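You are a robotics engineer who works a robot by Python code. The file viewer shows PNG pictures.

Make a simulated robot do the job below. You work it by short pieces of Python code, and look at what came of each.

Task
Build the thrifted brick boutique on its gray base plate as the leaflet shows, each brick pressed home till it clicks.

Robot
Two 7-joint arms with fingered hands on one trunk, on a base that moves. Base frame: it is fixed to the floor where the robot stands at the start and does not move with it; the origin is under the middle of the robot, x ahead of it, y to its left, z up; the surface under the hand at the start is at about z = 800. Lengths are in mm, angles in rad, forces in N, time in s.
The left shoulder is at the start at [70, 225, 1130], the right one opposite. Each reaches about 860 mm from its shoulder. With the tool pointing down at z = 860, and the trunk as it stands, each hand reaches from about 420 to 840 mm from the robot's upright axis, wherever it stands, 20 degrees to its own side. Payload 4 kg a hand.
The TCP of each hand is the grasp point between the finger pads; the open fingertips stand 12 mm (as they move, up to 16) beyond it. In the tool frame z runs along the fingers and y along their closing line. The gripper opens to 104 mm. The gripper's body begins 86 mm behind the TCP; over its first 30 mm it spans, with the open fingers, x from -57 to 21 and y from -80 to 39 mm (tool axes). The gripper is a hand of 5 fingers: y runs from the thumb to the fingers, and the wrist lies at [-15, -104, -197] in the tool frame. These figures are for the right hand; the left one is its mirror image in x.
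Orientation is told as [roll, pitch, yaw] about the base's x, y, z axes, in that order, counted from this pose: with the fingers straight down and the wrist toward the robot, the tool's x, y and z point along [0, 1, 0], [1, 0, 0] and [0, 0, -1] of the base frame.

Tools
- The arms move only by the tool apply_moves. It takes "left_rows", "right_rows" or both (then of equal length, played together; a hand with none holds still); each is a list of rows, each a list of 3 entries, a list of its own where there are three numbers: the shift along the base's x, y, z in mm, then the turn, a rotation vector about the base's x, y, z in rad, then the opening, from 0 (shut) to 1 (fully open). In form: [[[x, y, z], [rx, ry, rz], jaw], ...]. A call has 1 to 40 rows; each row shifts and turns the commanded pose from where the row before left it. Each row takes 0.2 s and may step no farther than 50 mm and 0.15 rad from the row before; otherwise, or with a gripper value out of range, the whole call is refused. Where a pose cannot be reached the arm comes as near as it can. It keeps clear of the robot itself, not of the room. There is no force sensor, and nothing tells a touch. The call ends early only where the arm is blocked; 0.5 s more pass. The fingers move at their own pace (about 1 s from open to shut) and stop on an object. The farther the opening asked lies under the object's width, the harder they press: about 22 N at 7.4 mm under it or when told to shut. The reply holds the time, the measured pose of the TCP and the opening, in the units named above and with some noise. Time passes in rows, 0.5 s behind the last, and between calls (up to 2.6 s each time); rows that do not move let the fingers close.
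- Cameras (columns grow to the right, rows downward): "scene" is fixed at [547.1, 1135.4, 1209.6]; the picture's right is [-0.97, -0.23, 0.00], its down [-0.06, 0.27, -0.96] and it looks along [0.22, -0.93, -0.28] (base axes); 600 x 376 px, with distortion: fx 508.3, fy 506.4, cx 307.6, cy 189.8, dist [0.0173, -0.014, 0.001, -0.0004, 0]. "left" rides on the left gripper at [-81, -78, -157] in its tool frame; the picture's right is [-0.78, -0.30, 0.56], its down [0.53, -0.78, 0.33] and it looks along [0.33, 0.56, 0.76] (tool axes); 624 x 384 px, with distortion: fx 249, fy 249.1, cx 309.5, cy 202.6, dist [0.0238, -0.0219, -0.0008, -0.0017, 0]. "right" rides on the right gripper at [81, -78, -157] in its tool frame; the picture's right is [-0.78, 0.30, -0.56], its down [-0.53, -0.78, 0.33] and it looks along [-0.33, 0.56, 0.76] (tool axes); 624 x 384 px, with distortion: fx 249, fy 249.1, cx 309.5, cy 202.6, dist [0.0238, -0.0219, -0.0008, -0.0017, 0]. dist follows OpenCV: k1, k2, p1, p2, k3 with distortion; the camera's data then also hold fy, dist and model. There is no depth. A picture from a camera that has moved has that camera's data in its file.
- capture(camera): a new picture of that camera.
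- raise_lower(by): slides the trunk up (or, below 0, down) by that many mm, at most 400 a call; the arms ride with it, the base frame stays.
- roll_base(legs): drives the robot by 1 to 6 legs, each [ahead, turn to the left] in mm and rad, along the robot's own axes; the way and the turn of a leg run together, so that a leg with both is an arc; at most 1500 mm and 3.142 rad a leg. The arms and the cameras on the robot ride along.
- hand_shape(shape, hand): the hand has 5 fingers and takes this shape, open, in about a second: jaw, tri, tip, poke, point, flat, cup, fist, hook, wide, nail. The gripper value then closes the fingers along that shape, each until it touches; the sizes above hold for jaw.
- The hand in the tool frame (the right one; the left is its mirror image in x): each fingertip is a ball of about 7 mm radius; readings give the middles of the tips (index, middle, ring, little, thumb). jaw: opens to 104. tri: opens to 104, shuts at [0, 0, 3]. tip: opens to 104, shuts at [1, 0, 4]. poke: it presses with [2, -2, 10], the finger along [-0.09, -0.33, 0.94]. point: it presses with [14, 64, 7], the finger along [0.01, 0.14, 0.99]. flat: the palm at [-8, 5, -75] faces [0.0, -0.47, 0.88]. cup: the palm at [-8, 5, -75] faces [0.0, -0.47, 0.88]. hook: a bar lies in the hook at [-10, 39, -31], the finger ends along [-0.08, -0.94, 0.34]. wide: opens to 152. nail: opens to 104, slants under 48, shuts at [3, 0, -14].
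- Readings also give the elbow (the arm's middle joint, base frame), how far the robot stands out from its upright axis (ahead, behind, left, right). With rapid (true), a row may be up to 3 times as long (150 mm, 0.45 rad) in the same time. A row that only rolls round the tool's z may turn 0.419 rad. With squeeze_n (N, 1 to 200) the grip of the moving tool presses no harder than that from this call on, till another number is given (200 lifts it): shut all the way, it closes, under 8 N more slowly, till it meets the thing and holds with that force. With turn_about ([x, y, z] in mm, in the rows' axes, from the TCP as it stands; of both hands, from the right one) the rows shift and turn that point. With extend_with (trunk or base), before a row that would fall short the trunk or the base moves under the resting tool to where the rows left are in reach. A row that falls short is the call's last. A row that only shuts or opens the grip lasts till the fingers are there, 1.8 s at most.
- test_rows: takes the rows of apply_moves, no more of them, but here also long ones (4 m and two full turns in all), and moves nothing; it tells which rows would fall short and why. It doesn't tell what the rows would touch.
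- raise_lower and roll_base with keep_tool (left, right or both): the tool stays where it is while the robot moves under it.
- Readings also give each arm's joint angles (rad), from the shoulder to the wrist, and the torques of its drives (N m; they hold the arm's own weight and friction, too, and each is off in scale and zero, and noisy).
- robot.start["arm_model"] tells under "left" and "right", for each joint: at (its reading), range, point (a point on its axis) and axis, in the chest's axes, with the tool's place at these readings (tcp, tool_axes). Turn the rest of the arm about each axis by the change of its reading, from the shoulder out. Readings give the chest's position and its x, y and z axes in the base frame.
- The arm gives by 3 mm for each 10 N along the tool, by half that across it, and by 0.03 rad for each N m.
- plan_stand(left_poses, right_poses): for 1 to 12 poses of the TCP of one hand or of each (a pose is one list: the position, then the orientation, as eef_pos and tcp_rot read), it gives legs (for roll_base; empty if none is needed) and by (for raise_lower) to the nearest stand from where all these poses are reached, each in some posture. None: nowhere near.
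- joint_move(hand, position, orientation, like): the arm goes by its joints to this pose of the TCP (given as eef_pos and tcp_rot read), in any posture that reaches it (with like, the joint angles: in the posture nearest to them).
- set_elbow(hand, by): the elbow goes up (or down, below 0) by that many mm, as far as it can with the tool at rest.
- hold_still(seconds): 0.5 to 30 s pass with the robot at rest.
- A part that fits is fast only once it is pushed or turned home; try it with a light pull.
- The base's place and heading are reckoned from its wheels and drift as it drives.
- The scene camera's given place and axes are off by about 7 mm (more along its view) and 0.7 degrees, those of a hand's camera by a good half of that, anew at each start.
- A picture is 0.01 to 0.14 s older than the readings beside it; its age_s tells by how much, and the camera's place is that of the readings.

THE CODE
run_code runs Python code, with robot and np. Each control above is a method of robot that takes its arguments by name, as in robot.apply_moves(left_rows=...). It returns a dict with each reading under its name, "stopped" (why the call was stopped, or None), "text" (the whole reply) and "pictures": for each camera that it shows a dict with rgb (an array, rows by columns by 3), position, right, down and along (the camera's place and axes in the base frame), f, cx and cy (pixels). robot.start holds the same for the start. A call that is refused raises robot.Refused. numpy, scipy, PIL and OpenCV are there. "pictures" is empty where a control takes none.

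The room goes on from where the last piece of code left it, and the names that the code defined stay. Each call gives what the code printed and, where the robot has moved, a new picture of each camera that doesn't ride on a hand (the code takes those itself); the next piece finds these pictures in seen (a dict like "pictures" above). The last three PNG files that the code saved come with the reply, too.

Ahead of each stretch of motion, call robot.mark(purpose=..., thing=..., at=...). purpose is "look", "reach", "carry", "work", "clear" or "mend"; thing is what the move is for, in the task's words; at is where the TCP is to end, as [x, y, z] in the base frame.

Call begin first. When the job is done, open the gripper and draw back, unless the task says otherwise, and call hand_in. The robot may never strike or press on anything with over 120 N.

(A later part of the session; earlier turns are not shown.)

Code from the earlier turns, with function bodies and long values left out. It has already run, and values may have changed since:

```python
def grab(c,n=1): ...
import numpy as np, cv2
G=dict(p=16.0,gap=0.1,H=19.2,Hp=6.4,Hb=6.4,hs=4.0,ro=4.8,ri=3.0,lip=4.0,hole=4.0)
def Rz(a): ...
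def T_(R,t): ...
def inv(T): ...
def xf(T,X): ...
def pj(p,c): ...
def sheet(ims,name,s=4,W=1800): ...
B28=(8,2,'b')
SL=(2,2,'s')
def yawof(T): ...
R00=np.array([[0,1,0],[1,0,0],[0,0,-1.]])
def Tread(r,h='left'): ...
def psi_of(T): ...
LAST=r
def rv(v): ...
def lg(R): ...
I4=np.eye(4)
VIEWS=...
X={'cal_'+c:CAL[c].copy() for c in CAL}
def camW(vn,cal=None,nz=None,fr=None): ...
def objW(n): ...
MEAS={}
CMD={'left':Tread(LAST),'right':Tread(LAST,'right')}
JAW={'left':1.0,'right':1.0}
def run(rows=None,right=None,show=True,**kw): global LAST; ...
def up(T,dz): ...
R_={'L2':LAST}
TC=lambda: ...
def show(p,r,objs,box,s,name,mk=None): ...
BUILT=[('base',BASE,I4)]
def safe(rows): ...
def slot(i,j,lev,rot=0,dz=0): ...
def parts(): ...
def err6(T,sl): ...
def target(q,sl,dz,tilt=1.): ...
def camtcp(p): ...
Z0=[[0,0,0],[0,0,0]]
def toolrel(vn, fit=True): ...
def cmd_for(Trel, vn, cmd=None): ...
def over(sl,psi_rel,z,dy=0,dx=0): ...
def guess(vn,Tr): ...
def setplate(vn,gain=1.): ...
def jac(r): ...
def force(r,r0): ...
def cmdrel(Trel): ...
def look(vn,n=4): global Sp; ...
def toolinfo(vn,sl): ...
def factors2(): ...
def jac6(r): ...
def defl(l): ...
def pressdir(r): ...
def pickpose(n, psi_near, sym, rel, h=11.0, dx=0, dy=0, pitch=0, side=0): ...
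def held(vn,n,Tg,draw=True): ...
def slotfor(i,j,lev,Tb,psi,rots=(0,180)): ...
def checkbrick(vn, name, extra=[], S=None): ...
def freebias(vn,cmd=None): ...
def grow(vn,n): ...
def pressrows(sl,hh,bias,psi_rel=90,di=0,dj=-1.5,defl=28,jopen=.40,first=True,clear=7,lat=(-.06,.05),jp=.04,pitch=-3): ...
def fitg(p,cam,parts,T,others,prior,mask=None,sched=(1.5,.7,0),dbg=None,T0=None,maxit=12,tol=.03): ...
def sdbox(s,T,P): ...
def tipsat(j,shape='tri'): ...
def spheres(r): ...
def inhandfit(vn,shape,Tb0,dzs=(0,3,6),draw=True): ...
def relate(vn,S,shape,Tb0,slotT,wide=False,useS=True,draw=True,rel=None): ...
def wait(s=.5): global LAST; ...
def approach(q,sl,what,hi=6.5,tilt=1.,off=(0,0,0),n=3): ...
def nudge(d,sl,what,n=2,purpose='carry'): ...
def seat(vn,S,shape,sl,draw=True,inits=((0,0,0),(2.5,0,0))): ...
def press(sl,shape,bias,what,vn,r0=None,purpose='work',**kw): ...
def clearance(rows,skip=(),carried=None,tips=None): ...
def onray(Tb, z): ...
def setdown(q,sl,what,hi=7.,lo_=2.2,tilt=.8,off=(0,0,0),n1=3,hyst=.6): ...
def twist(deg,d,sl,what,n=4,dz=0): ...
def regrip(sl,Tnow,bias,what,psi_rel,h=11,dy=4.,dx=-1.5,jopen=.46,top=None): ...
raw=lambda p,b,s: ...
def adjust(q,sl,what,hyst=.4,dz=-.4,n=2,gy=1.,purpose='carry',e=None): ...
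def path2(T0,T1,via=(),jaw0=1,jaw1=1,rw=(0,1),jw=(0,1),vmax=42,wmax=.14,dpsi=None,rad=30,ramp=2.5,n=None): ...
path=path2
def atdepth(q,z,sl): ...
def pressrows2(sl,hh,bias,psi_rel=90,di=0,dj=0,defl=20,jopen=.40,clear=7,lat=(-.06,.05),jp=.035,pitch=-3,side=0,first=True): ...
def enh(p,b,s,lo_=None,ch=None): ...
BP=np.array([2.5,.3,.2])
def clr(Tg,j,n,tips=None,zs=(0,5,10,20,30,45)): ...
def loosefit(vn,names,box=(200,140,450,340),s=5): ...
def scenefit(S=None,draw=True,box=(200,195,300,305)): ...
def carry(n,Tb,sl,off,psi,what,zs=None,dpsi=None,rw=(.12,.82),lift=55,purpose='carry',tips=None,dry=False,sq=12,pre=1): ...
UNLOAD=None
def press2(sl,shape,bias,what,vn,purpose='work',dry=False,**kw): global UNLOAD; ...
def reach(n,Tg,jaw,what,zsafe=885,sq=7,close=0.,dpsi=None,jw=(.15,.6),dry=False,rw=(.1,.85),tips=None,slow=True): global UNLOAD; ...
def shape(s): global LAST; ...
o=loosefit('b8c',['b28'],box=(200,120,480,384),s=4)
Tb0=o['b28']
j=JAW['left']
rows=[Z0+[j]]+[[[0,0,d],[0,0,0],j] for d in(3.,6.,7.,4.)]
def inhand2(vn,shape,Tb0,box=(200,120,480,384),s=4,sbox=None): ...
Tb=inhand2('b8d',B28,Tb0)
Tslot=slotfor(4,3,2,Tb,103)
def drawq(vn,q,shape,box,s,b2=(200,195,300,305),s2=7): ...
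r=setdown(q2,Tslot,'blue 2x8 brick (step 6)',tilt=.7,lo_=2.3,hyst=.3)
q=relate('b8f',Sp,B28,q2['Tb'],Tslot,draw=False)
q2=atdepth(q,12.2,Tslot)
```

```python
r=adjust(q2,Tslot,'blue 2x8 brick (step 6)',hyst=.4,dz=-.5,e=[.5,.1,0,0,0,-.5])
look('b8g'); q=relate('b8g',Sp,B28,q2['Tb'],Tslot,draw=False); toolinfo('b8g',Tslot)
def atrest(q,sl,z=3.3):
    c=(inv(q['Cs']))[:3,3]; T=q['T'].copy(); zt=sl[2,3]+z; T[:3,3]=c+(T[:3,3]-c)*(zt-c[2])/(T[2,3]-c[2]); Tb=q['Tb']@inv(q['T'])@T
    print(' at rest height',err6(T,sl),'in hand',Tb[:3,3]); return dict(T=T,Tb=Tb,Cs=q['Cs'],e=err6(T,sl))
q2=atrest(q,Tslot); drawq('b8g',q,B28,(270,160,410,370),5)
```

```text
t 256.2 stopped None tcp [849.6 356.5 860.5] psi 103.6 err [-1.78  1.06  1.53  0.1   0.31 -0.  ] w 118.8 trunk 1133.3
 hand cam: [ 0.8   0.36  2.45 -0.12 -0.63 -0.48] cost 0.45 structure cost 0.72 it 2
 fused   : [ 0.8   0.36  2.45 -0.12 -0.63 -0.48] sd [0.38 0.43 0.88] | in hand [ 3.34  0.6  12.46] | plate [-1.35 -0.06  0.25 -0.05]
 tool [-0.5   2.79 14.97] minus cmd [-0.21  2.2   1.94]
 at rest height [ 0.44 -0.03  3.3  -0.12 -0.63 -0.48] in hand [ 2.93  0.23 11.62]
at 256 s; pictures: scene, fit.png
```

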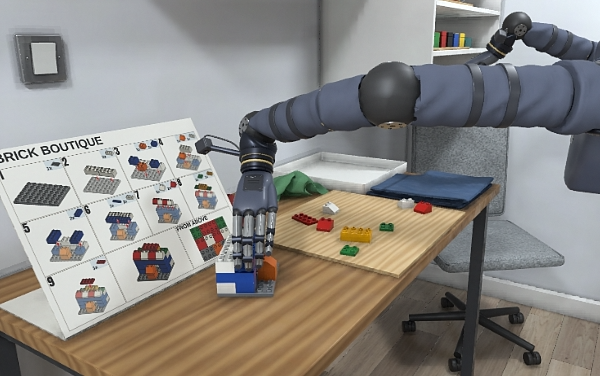

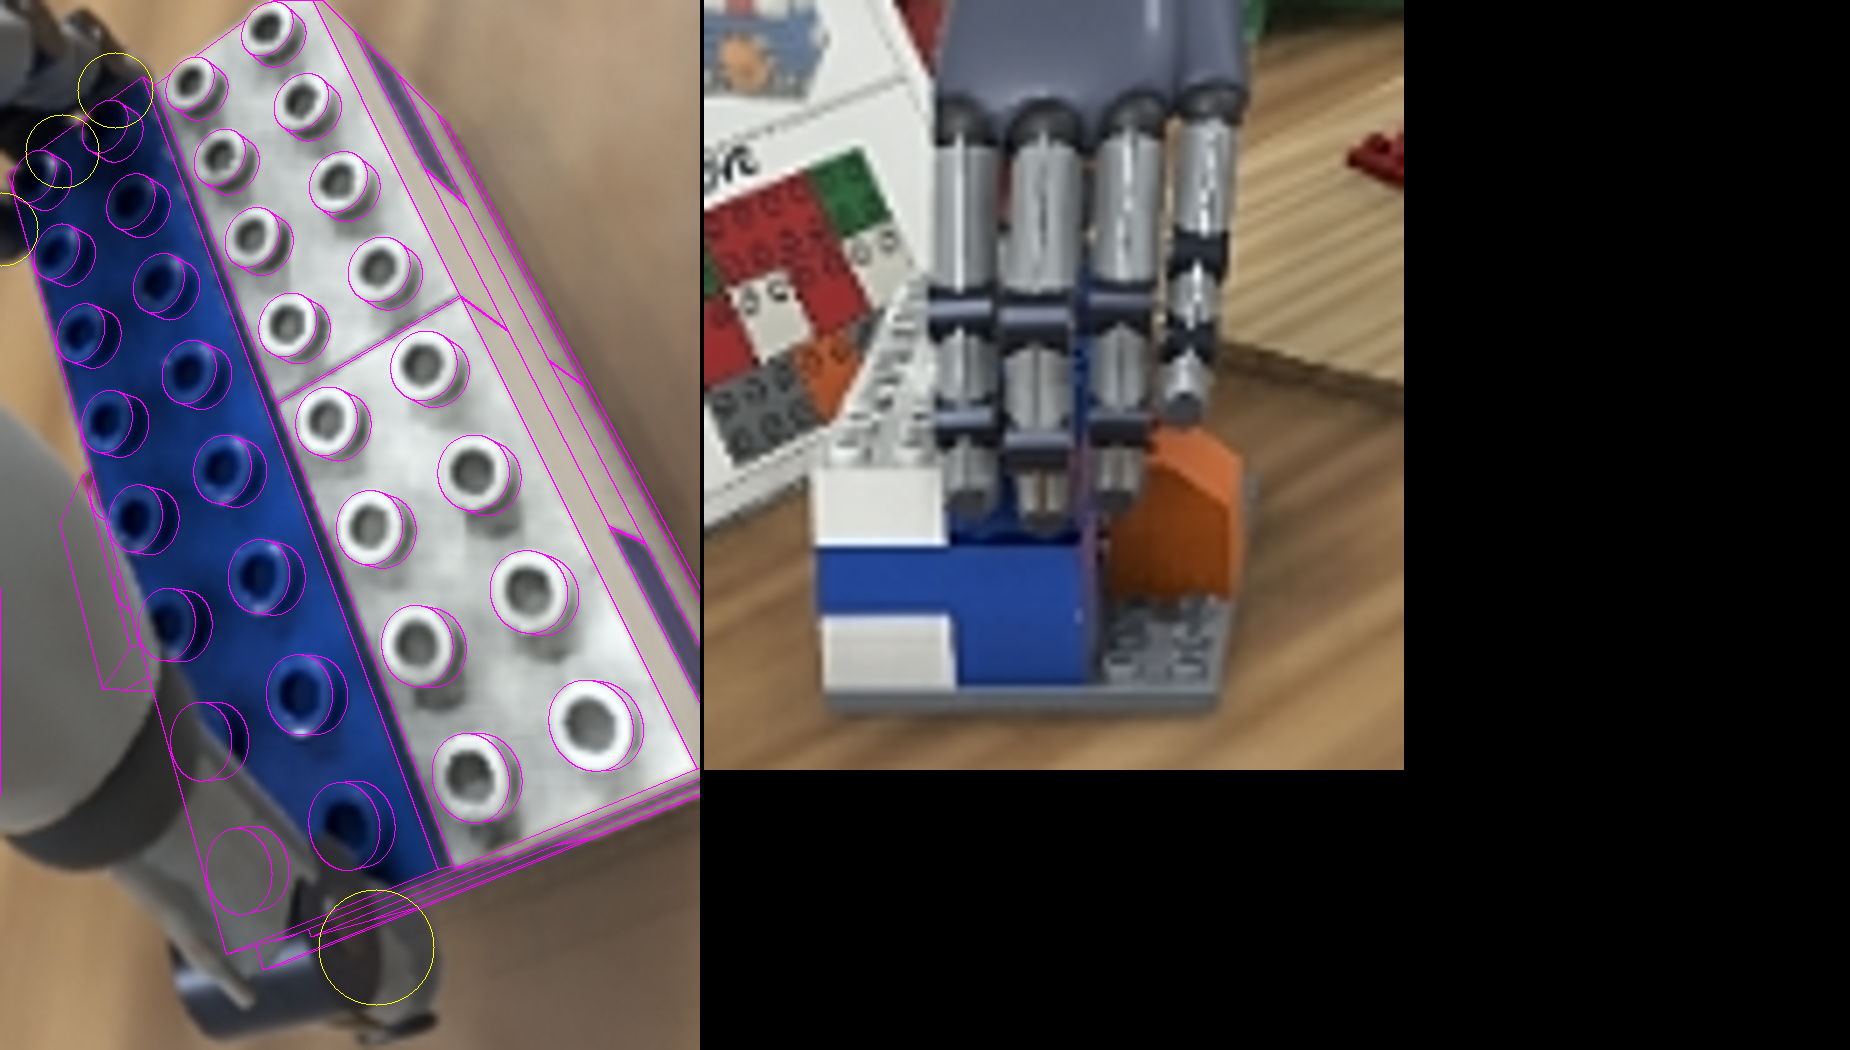

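```python
def pressrows2(sl,hh,bias,psi_rel=90,di=0,dj=0,defl=20,jopen=.40,clear=7,lat=(-.06,.05),jp=.035,pitch=-3,side=0,first=True):
    Tr=T_(Rz(np.radians(psi_rel))@R00@rv([np.radians(pitch),0,0])@rv([0,np.radians(side),0]),sl[:3,3]+[di,dj,hh+11+clear]); Ta=objW('base')@Tr; Ta[:3,3]-=bias
    Tp=up(Ta,-(clear+2+defl)); Tp[:2,3]+=np.array(lat)*defl; T0=CMD['left'] if UNLOAD is None else UNLOAD; Tu=T0.copy(); j=jopen if first else JAW['left']
    a=[] if UNLOAD is None else path(CMD['left'],UNLOAD,jaw0=j,jaw1=j,n=3)
    if Ta[2,3]-T0[2,3]>2: Tu[2,3]=Ta[2,3]+3; a+=path(T0,Tu,jaw0=j,jaw1=j,n=3)
    b=path(Tu,Ta,jaw0=j,jaw1=jp,jw=(.05,.6),dpsi=psi_of(Ta)-psi_of(Tu),wmax=.145,ramp=1.5,vmax=16)
    if len(b)<6 and abs(j-jp)>.05: b=path(Tu,Ta,jaw0=j,jaw1=j,n=max(len(b),1))+[Z0+[jp]]
    rows=([Z0+[jopen]] if first else [])+a+b
    Tm=up(Ta,-(clear-2)); rows+=path(Ta,Tm,jaw0=jp,jaw1=jp,n=1)+path(Tm,Tp,jaw0=jp,jaw1=jp,n=4)
    return rows,Tp
setplate('b8g',.4); what='blue 2x8 brick (step 6)'
rows=[Z0+[.97]]+path(CMD['left'],up(CMD['left'],31),jaw0=.97,jaw1=.97,n=3); safe(rows)
robot.mark(purpose='work',thing=what,at=(up(CMD['left'],31)[:3,3]).tolist()); r=run(rows,squeeze_n=200)
r=shape('tri')
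look('b8h'); q=relate('b8h',Sp,B28,None,Tslot,rel=[up(Tslot,3.3)],draw=False); q2=atrest(q,Tslot); drawq('b8h',q,B28,(230,150,430,370),4)
```

```text
t 258.2 stopped None tcp [855.3 357.4 891.2] psi 104.1 err [3.92 1.96 1.23 0.   0.46 0.45] w 149.6 trunk 1128.6
t 259.1 None w 96.6 [[-8.1, 57.0, 3.1], [9.4, 60.2, 3.0], [26.2, -6.4, -48.3], [36.5, -8.2, -56.2], [-0.9, -60.1, 1.2]]
 hand cam: [ 0.28  0.09  2.88 -0.24 -0.   -0.33] cost 0.57 structure cost 0.69 it 1
 scene   : [ 0.41 -0.06  3.29  0.7  -0.27 -0.02] cost 0.64 n 794
 fused   : [ 0.17 -0.03  3.19 -0.   -0.09 -0.31] sd [0.14 0.16 0.28] | in hand [ 5.19 -0.62 40.85] | plate [ 2.03 -0.11 -1.09  0.11]
 at rest height [ 0.13 -0.07  3.3  -0.   -0.09 -0.31] in hand [ 5.14 -0.66 40.75]
at 260 s; pictures: scene, fit.png
```

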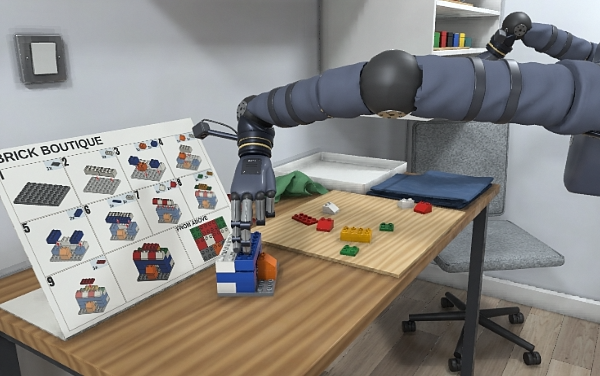

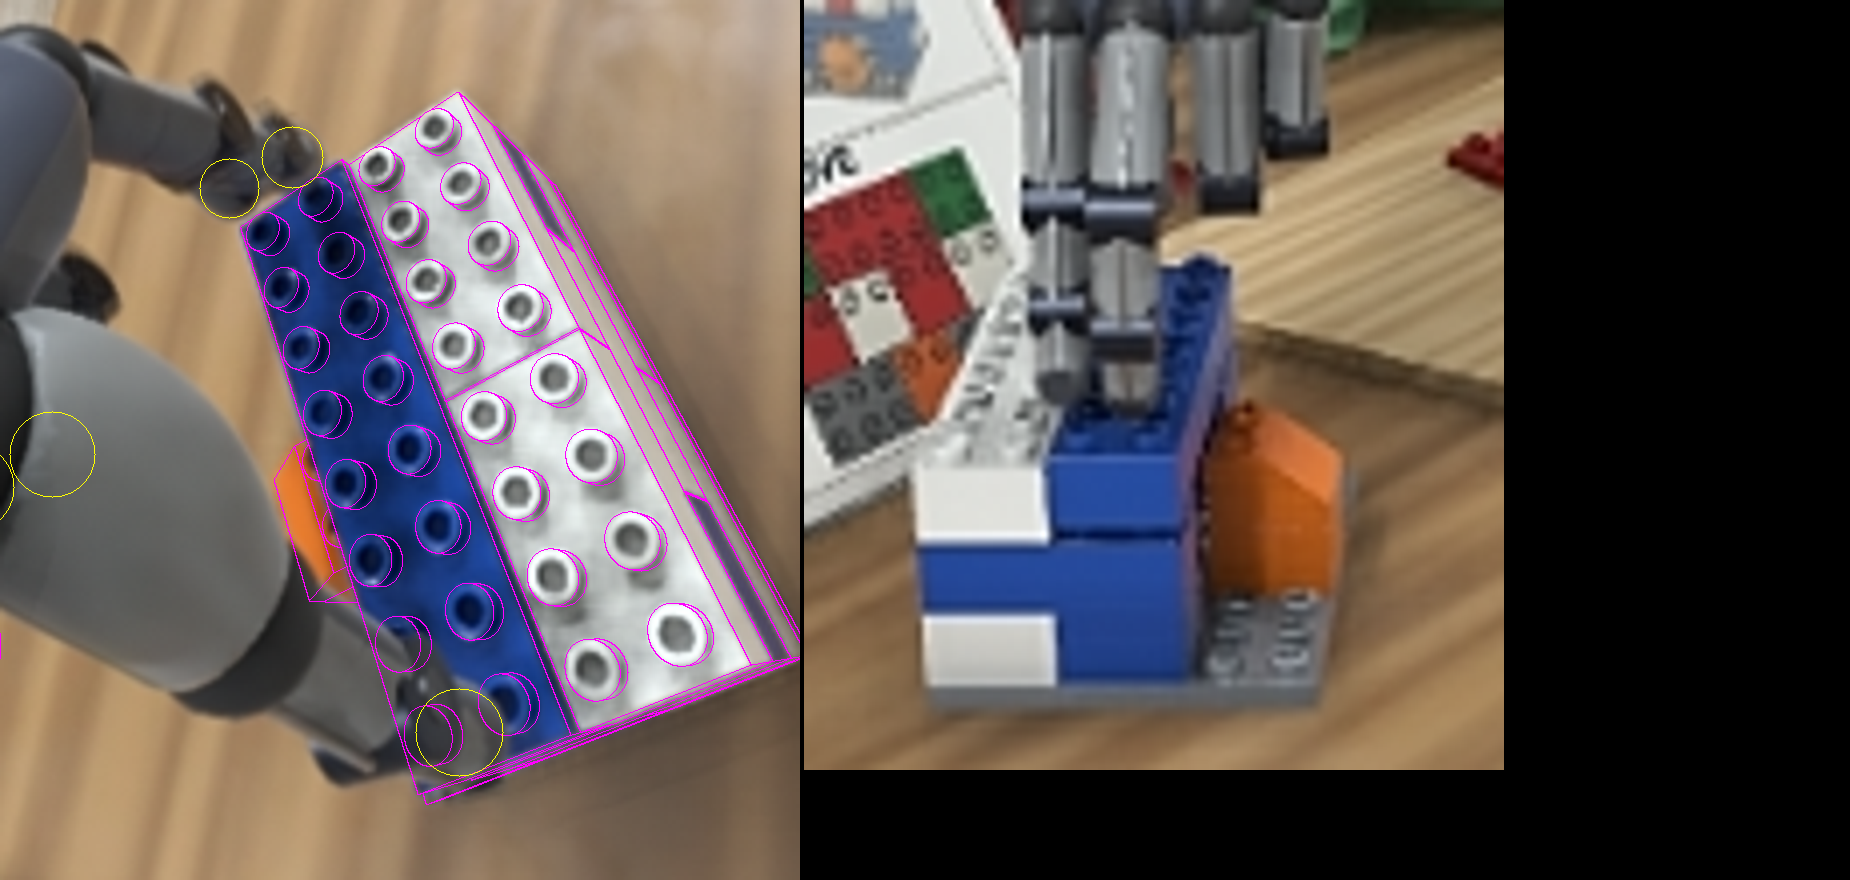

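```python
setplate('b8h',.4); bias=np.array([1.5,1.8,1.0])
e=press2(Tslot,B28,bias,what,'b8i',psi_rel=90,di=-1.5,dj=0,defl=28,jp=.035,first=False,lat=(-.065,.05))
p=grab('left',8); S=grab('scene',8); Cs=MEAS['b8i','base']['T']
sheet([raw(p,(230,160,450,330),5),raw(S,(205,215,290,305),8)],'z.png',1,W=1850)
```

```text
t 265.7 stopped None tcp [850.9 355.  877.7] psi 13.4 err [ 5.99 -2.32 28.29 -0.05 -2.76  0.23] w 5.2 trunk 1129.5
 tips [[-7.4, 6.2, 3.2], [8.7, 7.2, 3.8]] [0.8, -11.9, 3.8] force [ 4.41  9.04 40.41]
 seat (hand cam): z 0.59 tilt -0.9 -0.4 corners [ 0.42 -0.06  1.23  0.75] cost 0.25 n 4679 structure 0.51 plate [ 1.58 -0.3  -1.43 -0.13]
 seat (scene)   : z 0.14 tilt -0.1 -0.6 n 801
 tool [-0.06  0.99 32.58] minus cmd [ 4.61 -0.78 29.11]
at 266 s; pictures: scene, fit.png, z.png
```

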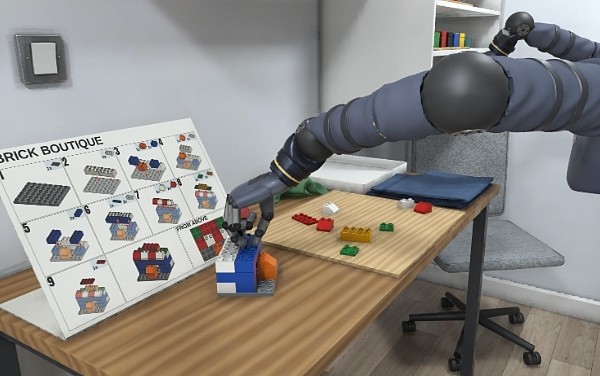

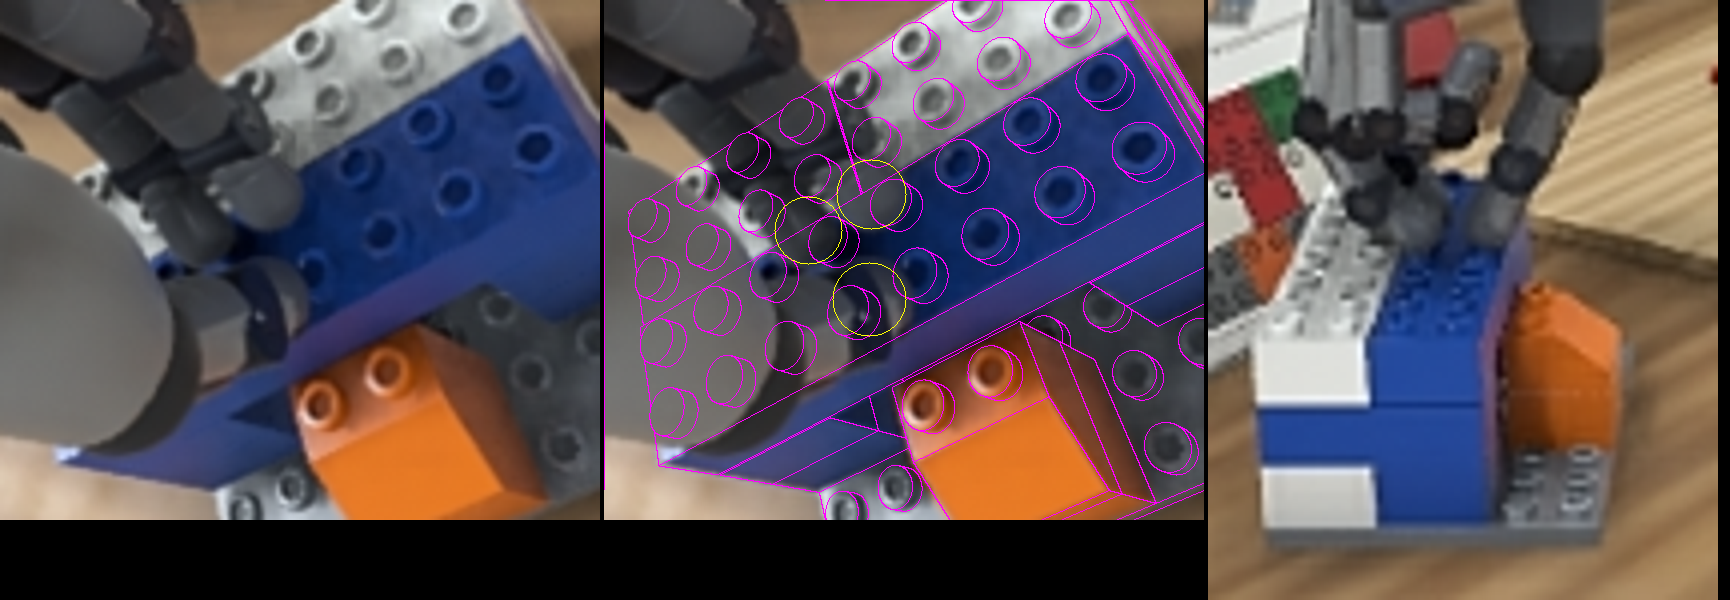

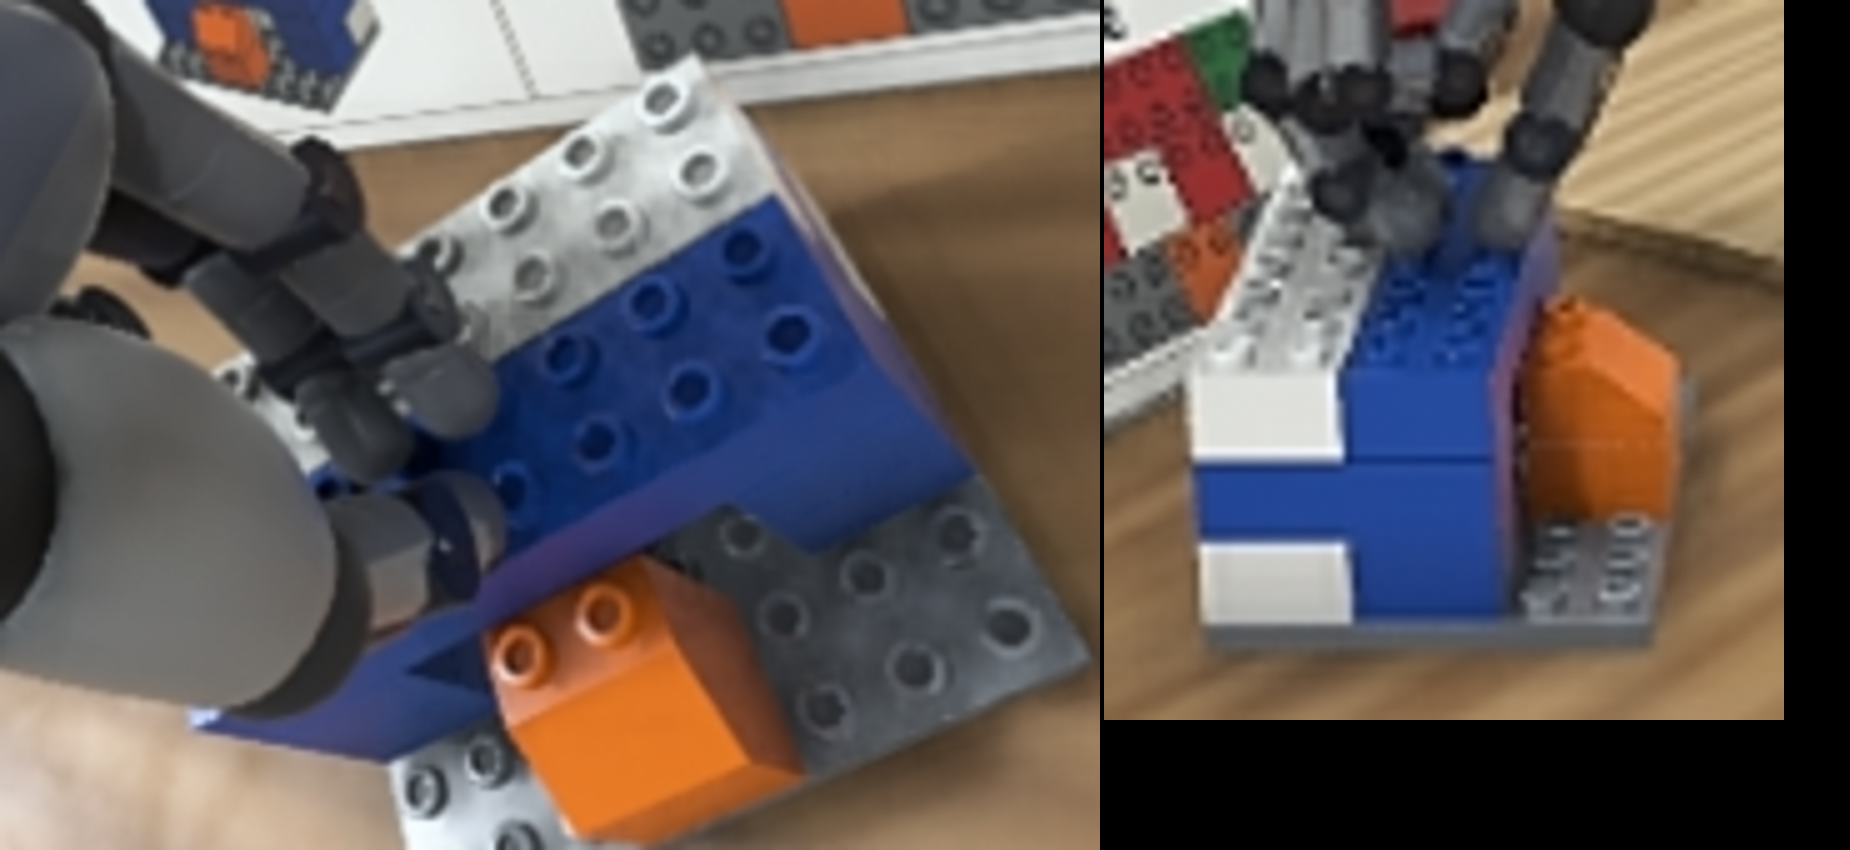

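```python
setplate('b8i',.3)
e=press2(Tslot,B28,bias,what,'b8j',psi_rel=90,di=-3*G['p']-1.,dj=0,defl=25,jp=.035,first=False,lat=(-.065,.05))
p=grab('left',8); S=grab('scene',8)
sheet([raw(p,(260,120,480,290),5),raw(S,(205,215,290,305),8)],'z.png',1,W=1850)
```

```text
t 268.8 stopped None tcp [841.  403.6 878.3] psi 13.8 err [ 6.57  0.92 25.89  0.2  -2.58  0.63] w 3.5 trunk 1129.5
 tips [[-8.2, 5.4, 2.8], [9.3, 5.7, 2.8]] [-0.7, -9.5, 3.1] force [0.22 1.88 0.43]
 seat (hand cam): z -0.35 tilt 0.1 -0.2 corners [-0.56 -0.5  -0.19 -0.13] cost 0.26 n 8830 structure 0.51 plate [-0.87  1.46 -0.21 -1.27]
 seat (scene)   : z 0.44 tilt -1.3 -0.9 n 523
 tool [-47.15  -0.33  32.21] minus cmd [ 3.16 -1.06 25.75]
at 269 s; pictures: scene, fit.png, z.png
```

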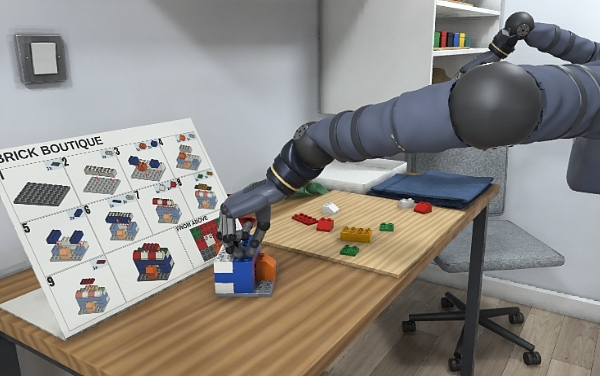

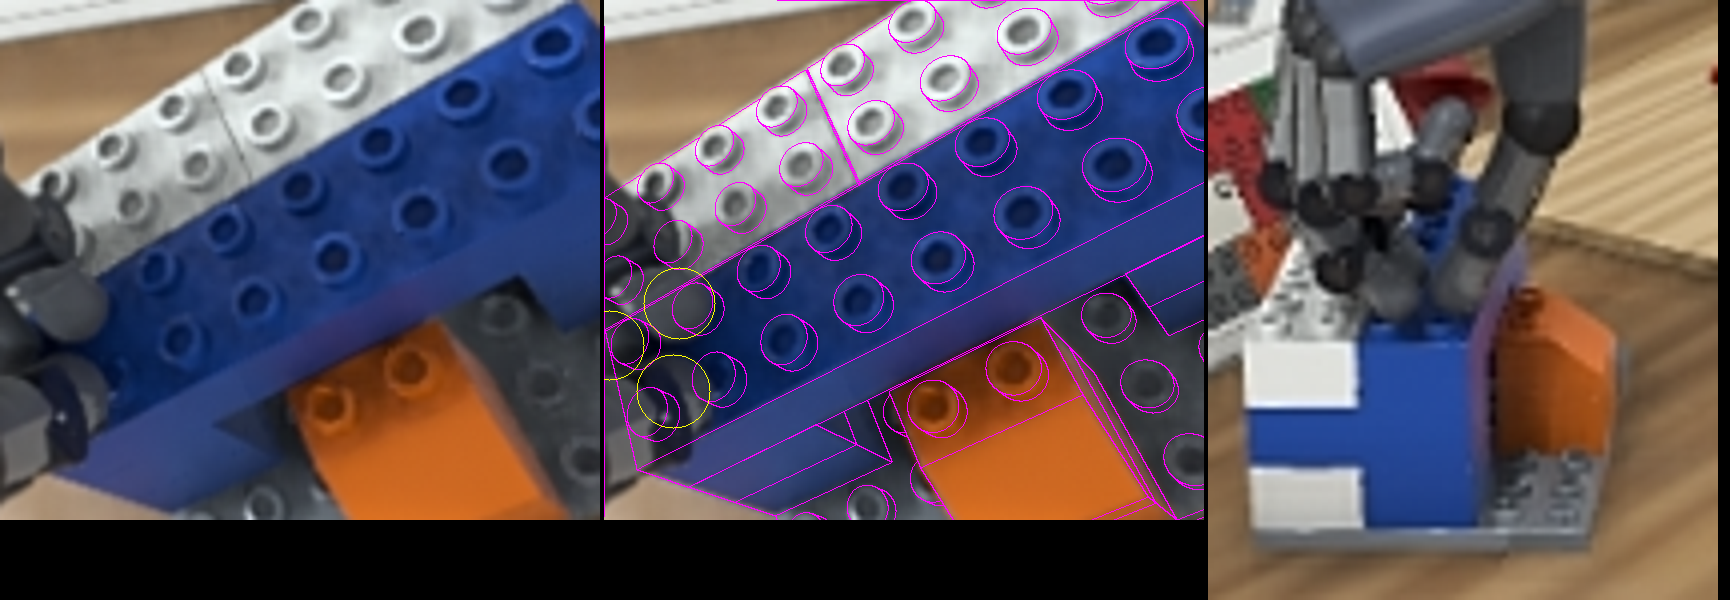

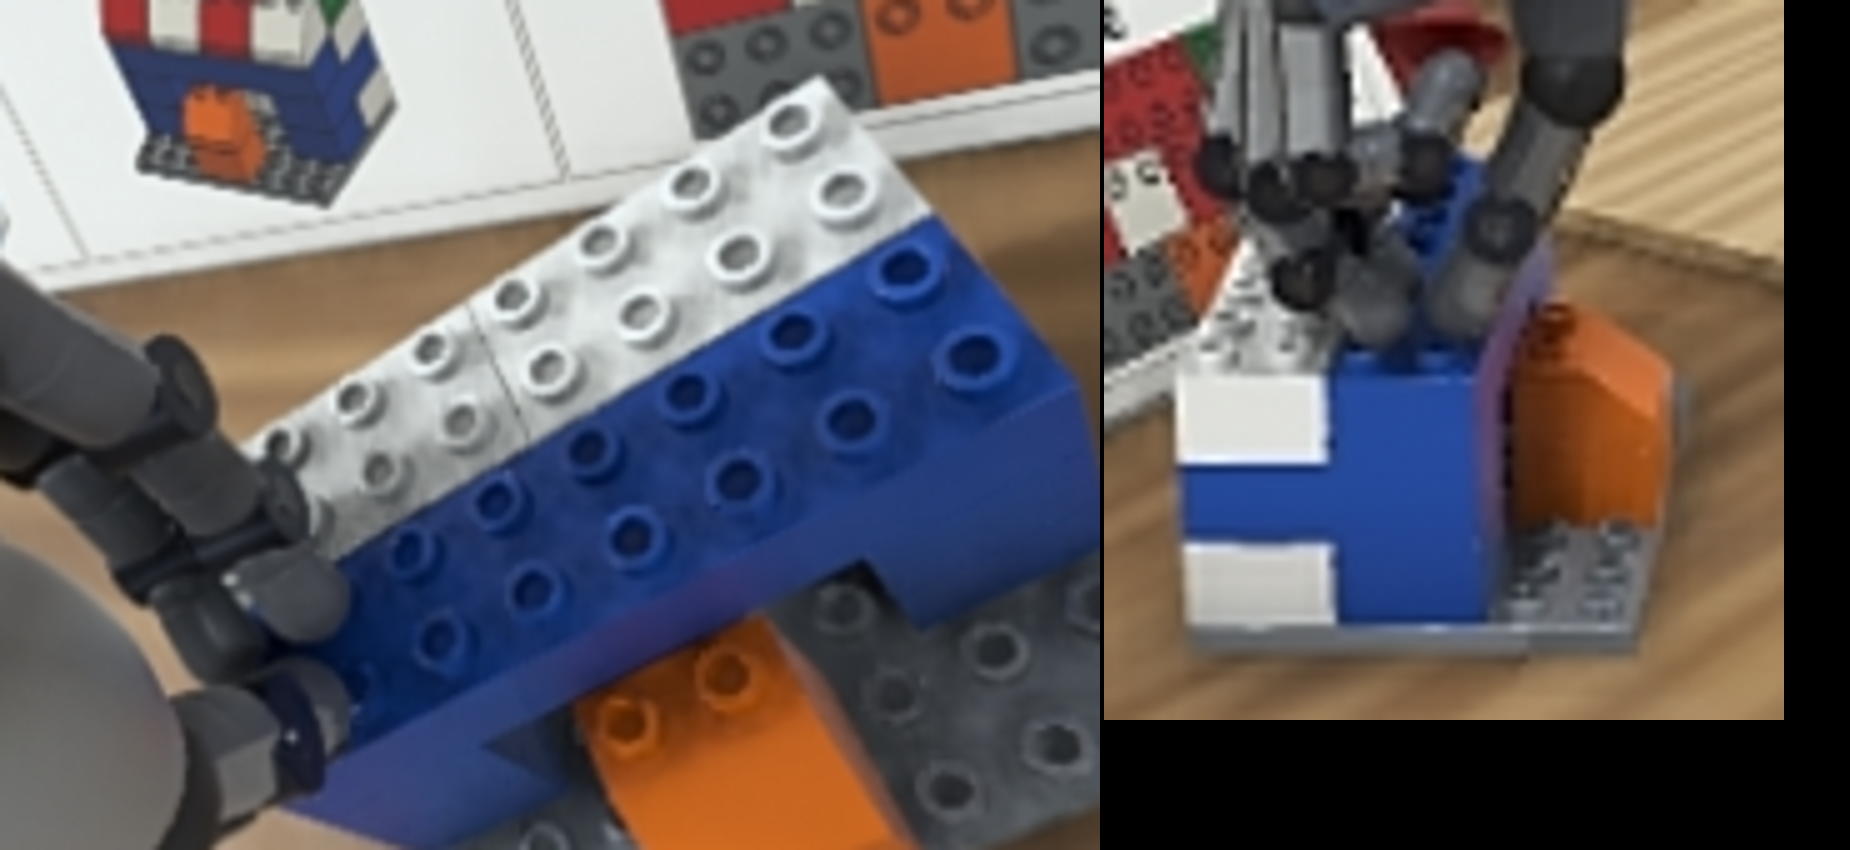

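```python
BUILT.append(('b28',B28,Tslot)); setplate('b8j',.5); print(X['o_base'],np.degrees(X['o_base'][2]))
Tg=pickpose('ws2',31,180,0,h=10.5,dx=2.5,dy=1.5); print(psi_of(Tg),clr(Tg,.47,'ws2'))
r=reach('ws2',Tg,.47,'white slope (step 7)',zsafe=925,sq=7)
Tb=held('s1a','ws2',Tg)
```

```text
[849.21 356.36  -1.35] -77.55005541164435
30.743592878022795 {}
 clearance {'leaflet': 129.4, 'built w5': 10.5}
t 275.7 stopped None tcp [ 602.9 -111.5  823. ] psi 31.0 err [ 3.    1.52 -0.36  0.47 -0.12  0.25] w 26.4 trunk 1129.7
25 rows; tips [[-9.1, 18.7, 4.1], [9.2, 18.8, 4.7], [23.4, -6.6, -59.7], [36.1, -7.1, -66.3], [0.1, -23.0, 3.2]]
 in hand [-0.96 -1.32 14.72] turn [ 1.24 -0.24 -0.85] planned [-2.5 -1.5 13.8] cost 0.27
at 276 s; pictures: scene, fit.png
```

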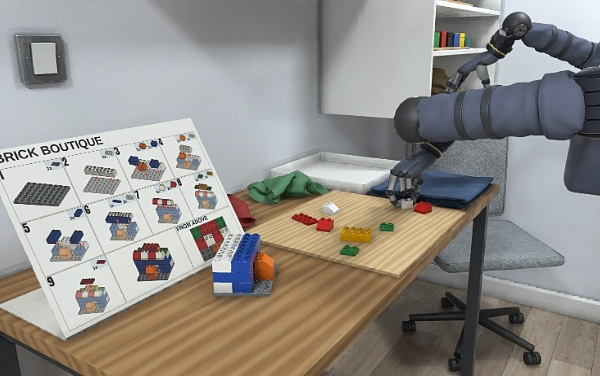

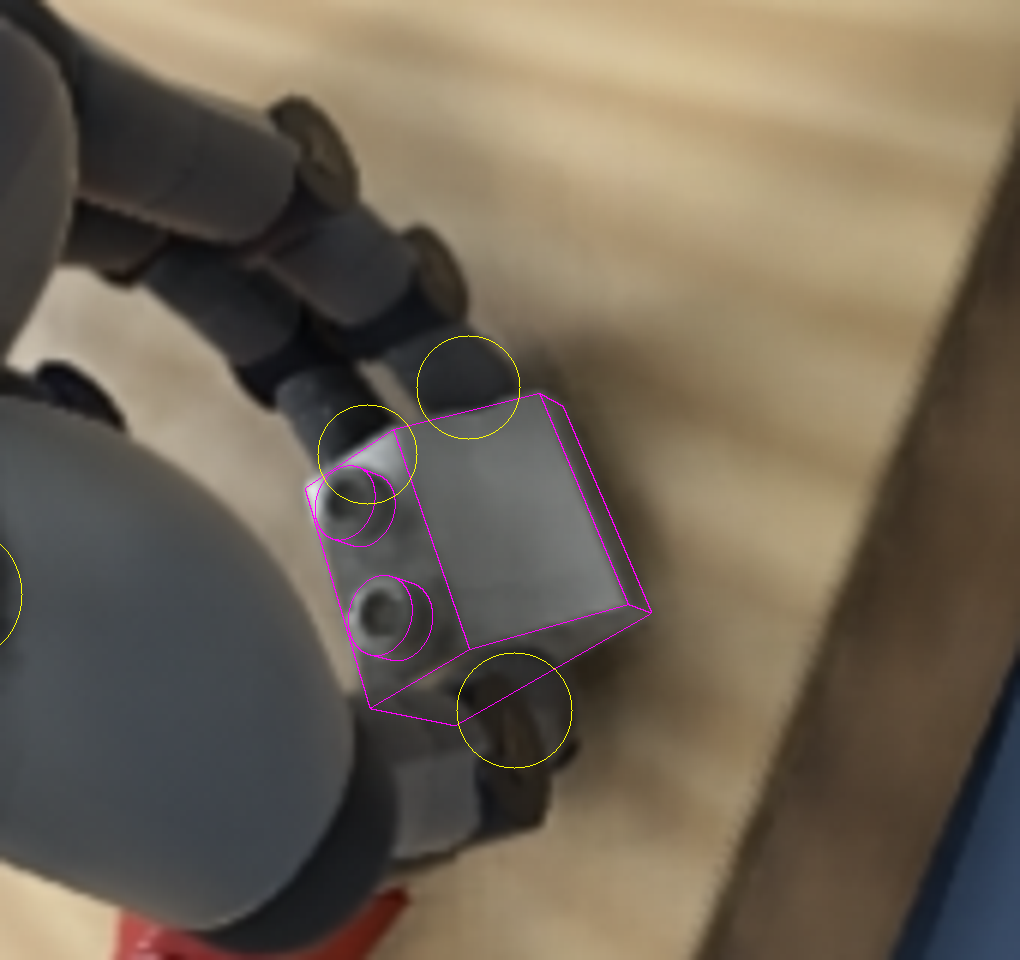

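```python
def upd(gain=.8):
    Wn=scenefit(draw=False); o=np.array([Wn[0,3],Wn[1,3],yawof(Wn)]); X['o_base']=X['o_base']+gain*(o-X['o_base']); print(' plate',X['o_base'][:2],np.degrees(X['o_base'][2]))
upd()
Tb=onray(Tb,13.7); BIAS=np.array([1.8,1.8,.5]); Tslot=slot(3,3,3,0)
r=carry('ws2',Tb,Tslot,[0,0,15],-77,'white slope (step 7)')
look('s1b'); q=relate('s1b',Sp,SL,Tb,Tslot,wide=True,draw=False); toolinfo('s1b',Tslot)
def drawq(vn,q,shape,box=(235,160,405,310),s=6,b2=(200,195,295,300),s2=8):
    Cs=q['Cs']; ob=[(a,Cs@t) for a,t in parts()]+[(shape,Cs@q['T'])]
    sheet([show(VIEWS[vn]['p'],R_[vn],ob,box,s,None),raw(Sp,b2,s2)],'fit.png',1,W=1850)
drawq('s1b',q,SL); q2=atdepth(q,13.7,Tslot)
```

```text
scene: plate moved [-2.5   3.1  -0.07 -0.03  0.04 -1.06] cost 0.66
 plate [851.2  358.85] -78.3969469762672
 hover psi -79.3
 clearance {'leaflet': 111.7, 'built w5': 10.4, 'built w4': 10.4, 'built b28': 10.1}
t 281.8 stopped None tcp [848.7 372.  892.3] psi -78.9 err [ 0.89  0.54 -0.98 -0.05 -0.16  0.36] w 24.1 trunk 1130.1
29 rows; tips [[-9.1, 18.7, 4.1], [7.7, 19.4, 4.2], [24.8, -3.5, -65.3], [36.2, -5.8, -69.5], [0.1, -23.0, 3.2]]
 hand cam: [-2.24 -3.65 11.38 -2.36  0.34 -0.17] cost 0.46 structure cost 0.45 it 2
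 scene   : [-2.09 -3.94 12.05 -2.49 -0.   -0.41] cost 0.84 n 232
 fused   : [-2.54 -3.96 12.05 -2.38  0.33 -0.18] sd [0.23 0.22 0.4 ] | in hand [-2.64 -2.71 16.68] | plate [ 1.07  0.34 -0.78 -0.3 ]
 tool [-0.23 -1.48 28.81] minus cmd [-1.31  2.91  0.57]
 at depth 13.7 [-3.87 -5.3  14.98 -2.38  0.33 -0.18] [-3.96 -3.97 13.7 ]
at 282 s; pictures: scene, fit.png
```

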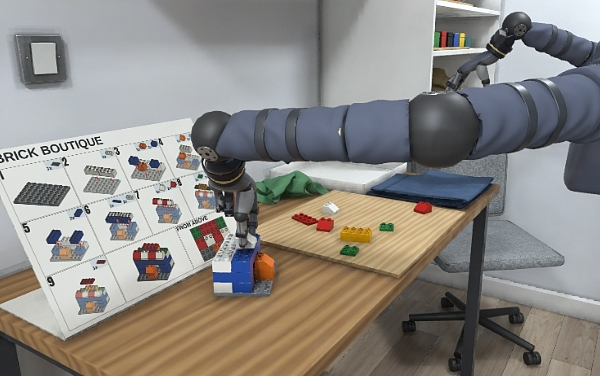

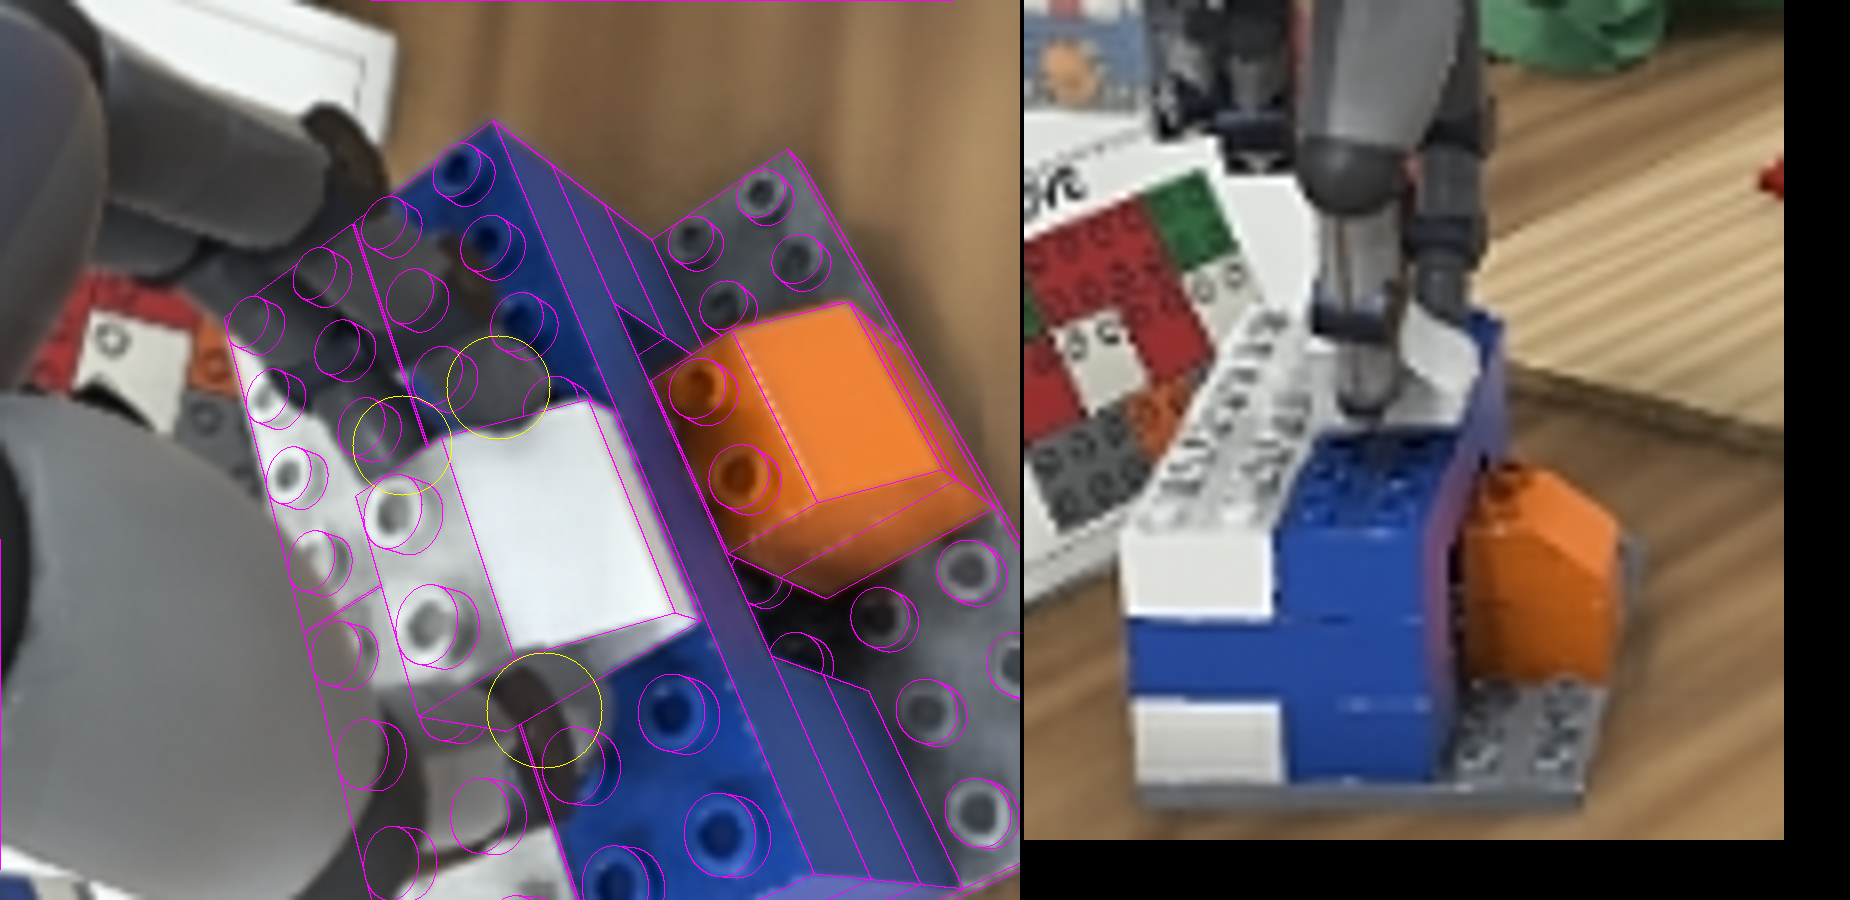

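```python
setplate('s1b',.4)
r=setdown(q,Tslot,'white slope (step 7)',tilt=.7,lo_=2.3,hyst=.5)
look('s1c'); q=relate('s1c',Sp,SL,q['Tb'],Tslot,draw=False); toolinfo('s1c',Tslot); q2=atrest(q,Tslot); drawq('s1c',q,SL)
```

```text
t 283.1 stopped None tcp [854.2 369.9 884.4] psi -78.8 err [ 1.99  0.63  0.8  -0.08 -0.39  0.29] w 24.4 trunk 1131.7
 hand cam: [ 1.86  1.88  3.64  0.18 -0.12 -0.92] cost 0.46 structure cost 0.41 it 0
 scene   : [ 2.07  1.46  4.08 -0.81 -1.65 -0.55] cost 0.78 n 221
 fused   : [ 1.65  1.61  4.13  0.08 -0.27 -0.92] sd [0.25 0.24 0.45] | in hand [-2.33 -2.67 16.34] | plate [-0.49  1.61 -1.24 -0.09]
 tool [ 3.85  3.22 20.63] minus cmd [-0.03  1.65  2.07]
 at rest height [ 2.04  2.03  3.3   0.08 -0.27 -0.92] in hand [-1.95 -2.31 17.2 ]
at 283 s; pictures: scene, fit.png
```

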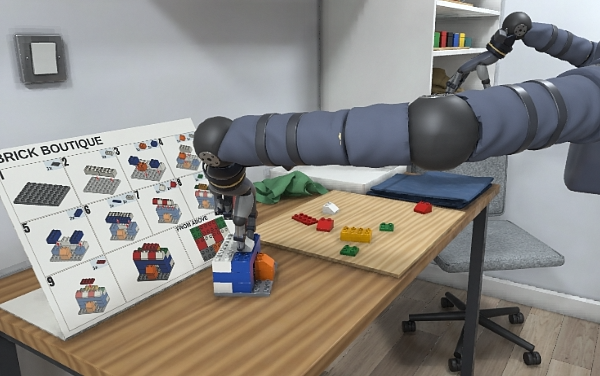

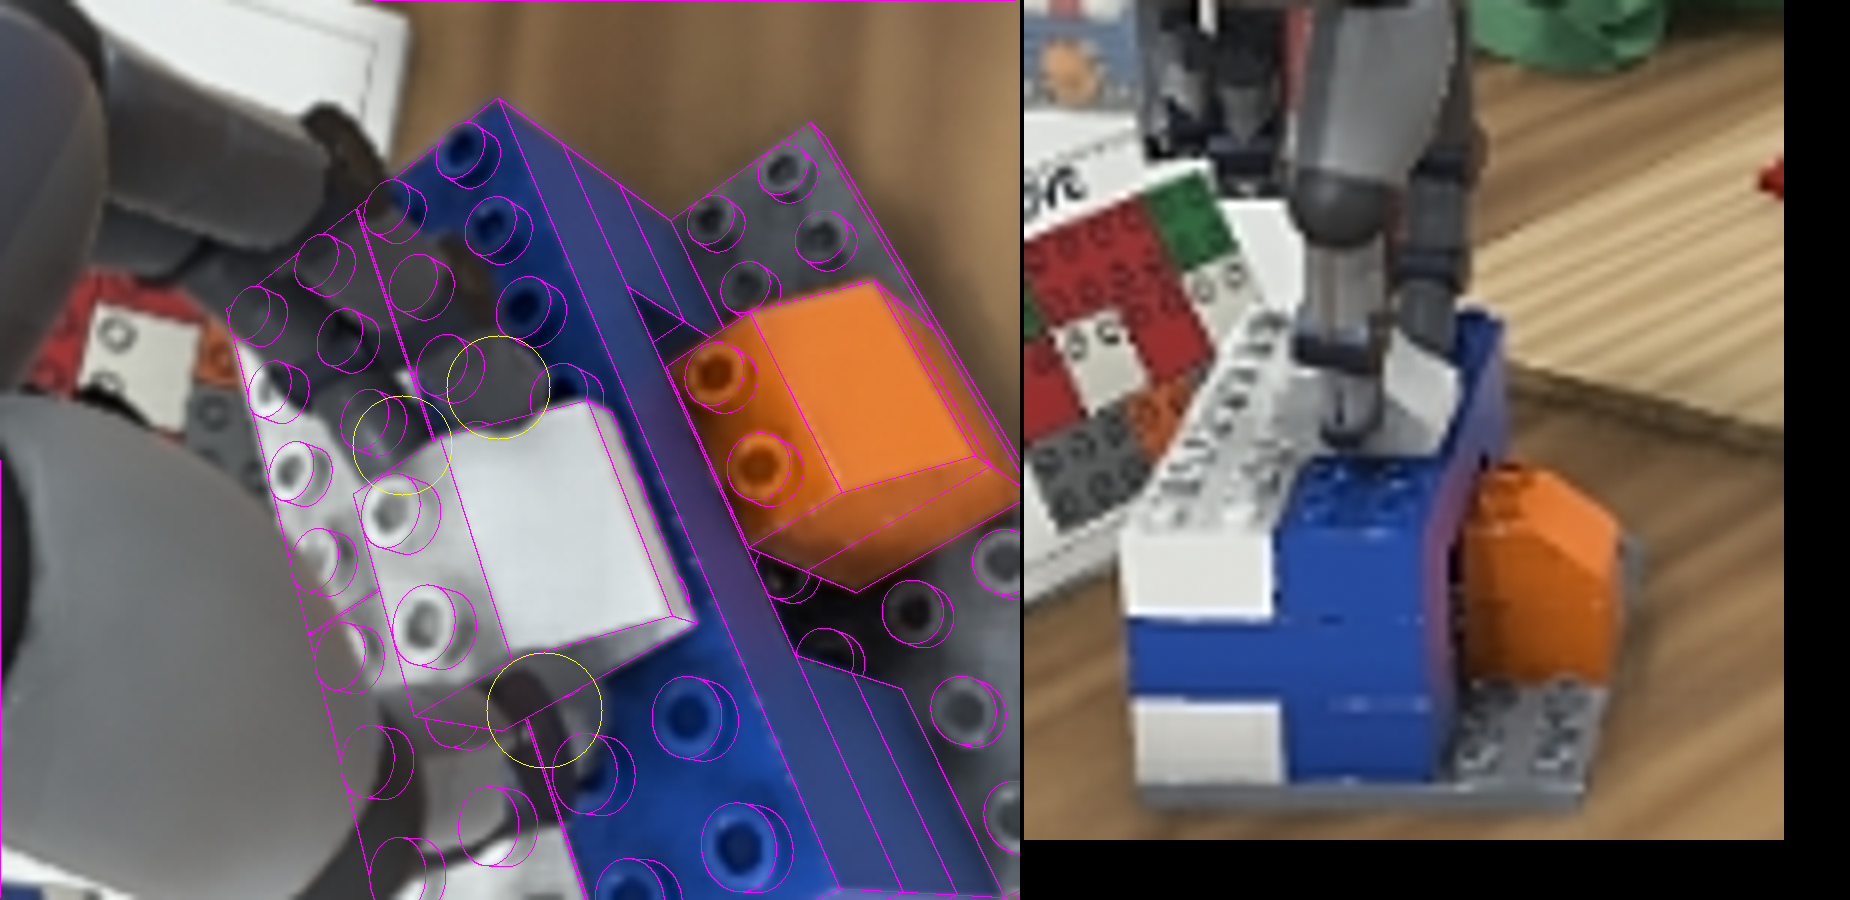

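```python
r=adjust(q,Tslot,'white slope (step 7)',hyst=.6,dz=-.6)
look('s1d'); q=relate('s1d',Sp,SL,q['Tb'],Tslot,draw=False); toolinfo('s1d',Tslot); q2=atrest(q,Tslot); drawq('s1d',q,SL)
```

```text
t 283.8 stopped None tcp [850.7 373.  884.5] psi -78.3 err [ 1.05  1.96  1.5  -0.1  -0.57 -0.11] w 24.5 trunk 1131.7
 hand cam: [ 0.31  0.33  2.82  0.55 -0.54 -0.07] cost 0.42 structure cost 0.42 it 1
 scene   : [ 0.39 -0.08  2.96 -0.05 -1.15  0.38] cost 0.81 n 223
 fused   : [ 0.2   0.15  3.09  0.46 -0.59 -0.05] sd [0.25 0.24 0.46] | in hand [-2.11 -2.54 16.37] | plate [-1.03  0.53 -0.01 -0.27]
 tool [ 2.2   1.56 19.61] minus cmd [0.57 1.16 1.64]
 at rest height [ 0.1   0.04  3.3   0.46 -0.59 -0.05] in hand [-2.21 -2.63 16.15]
at 284 s; pictures: scene, fit.png
```

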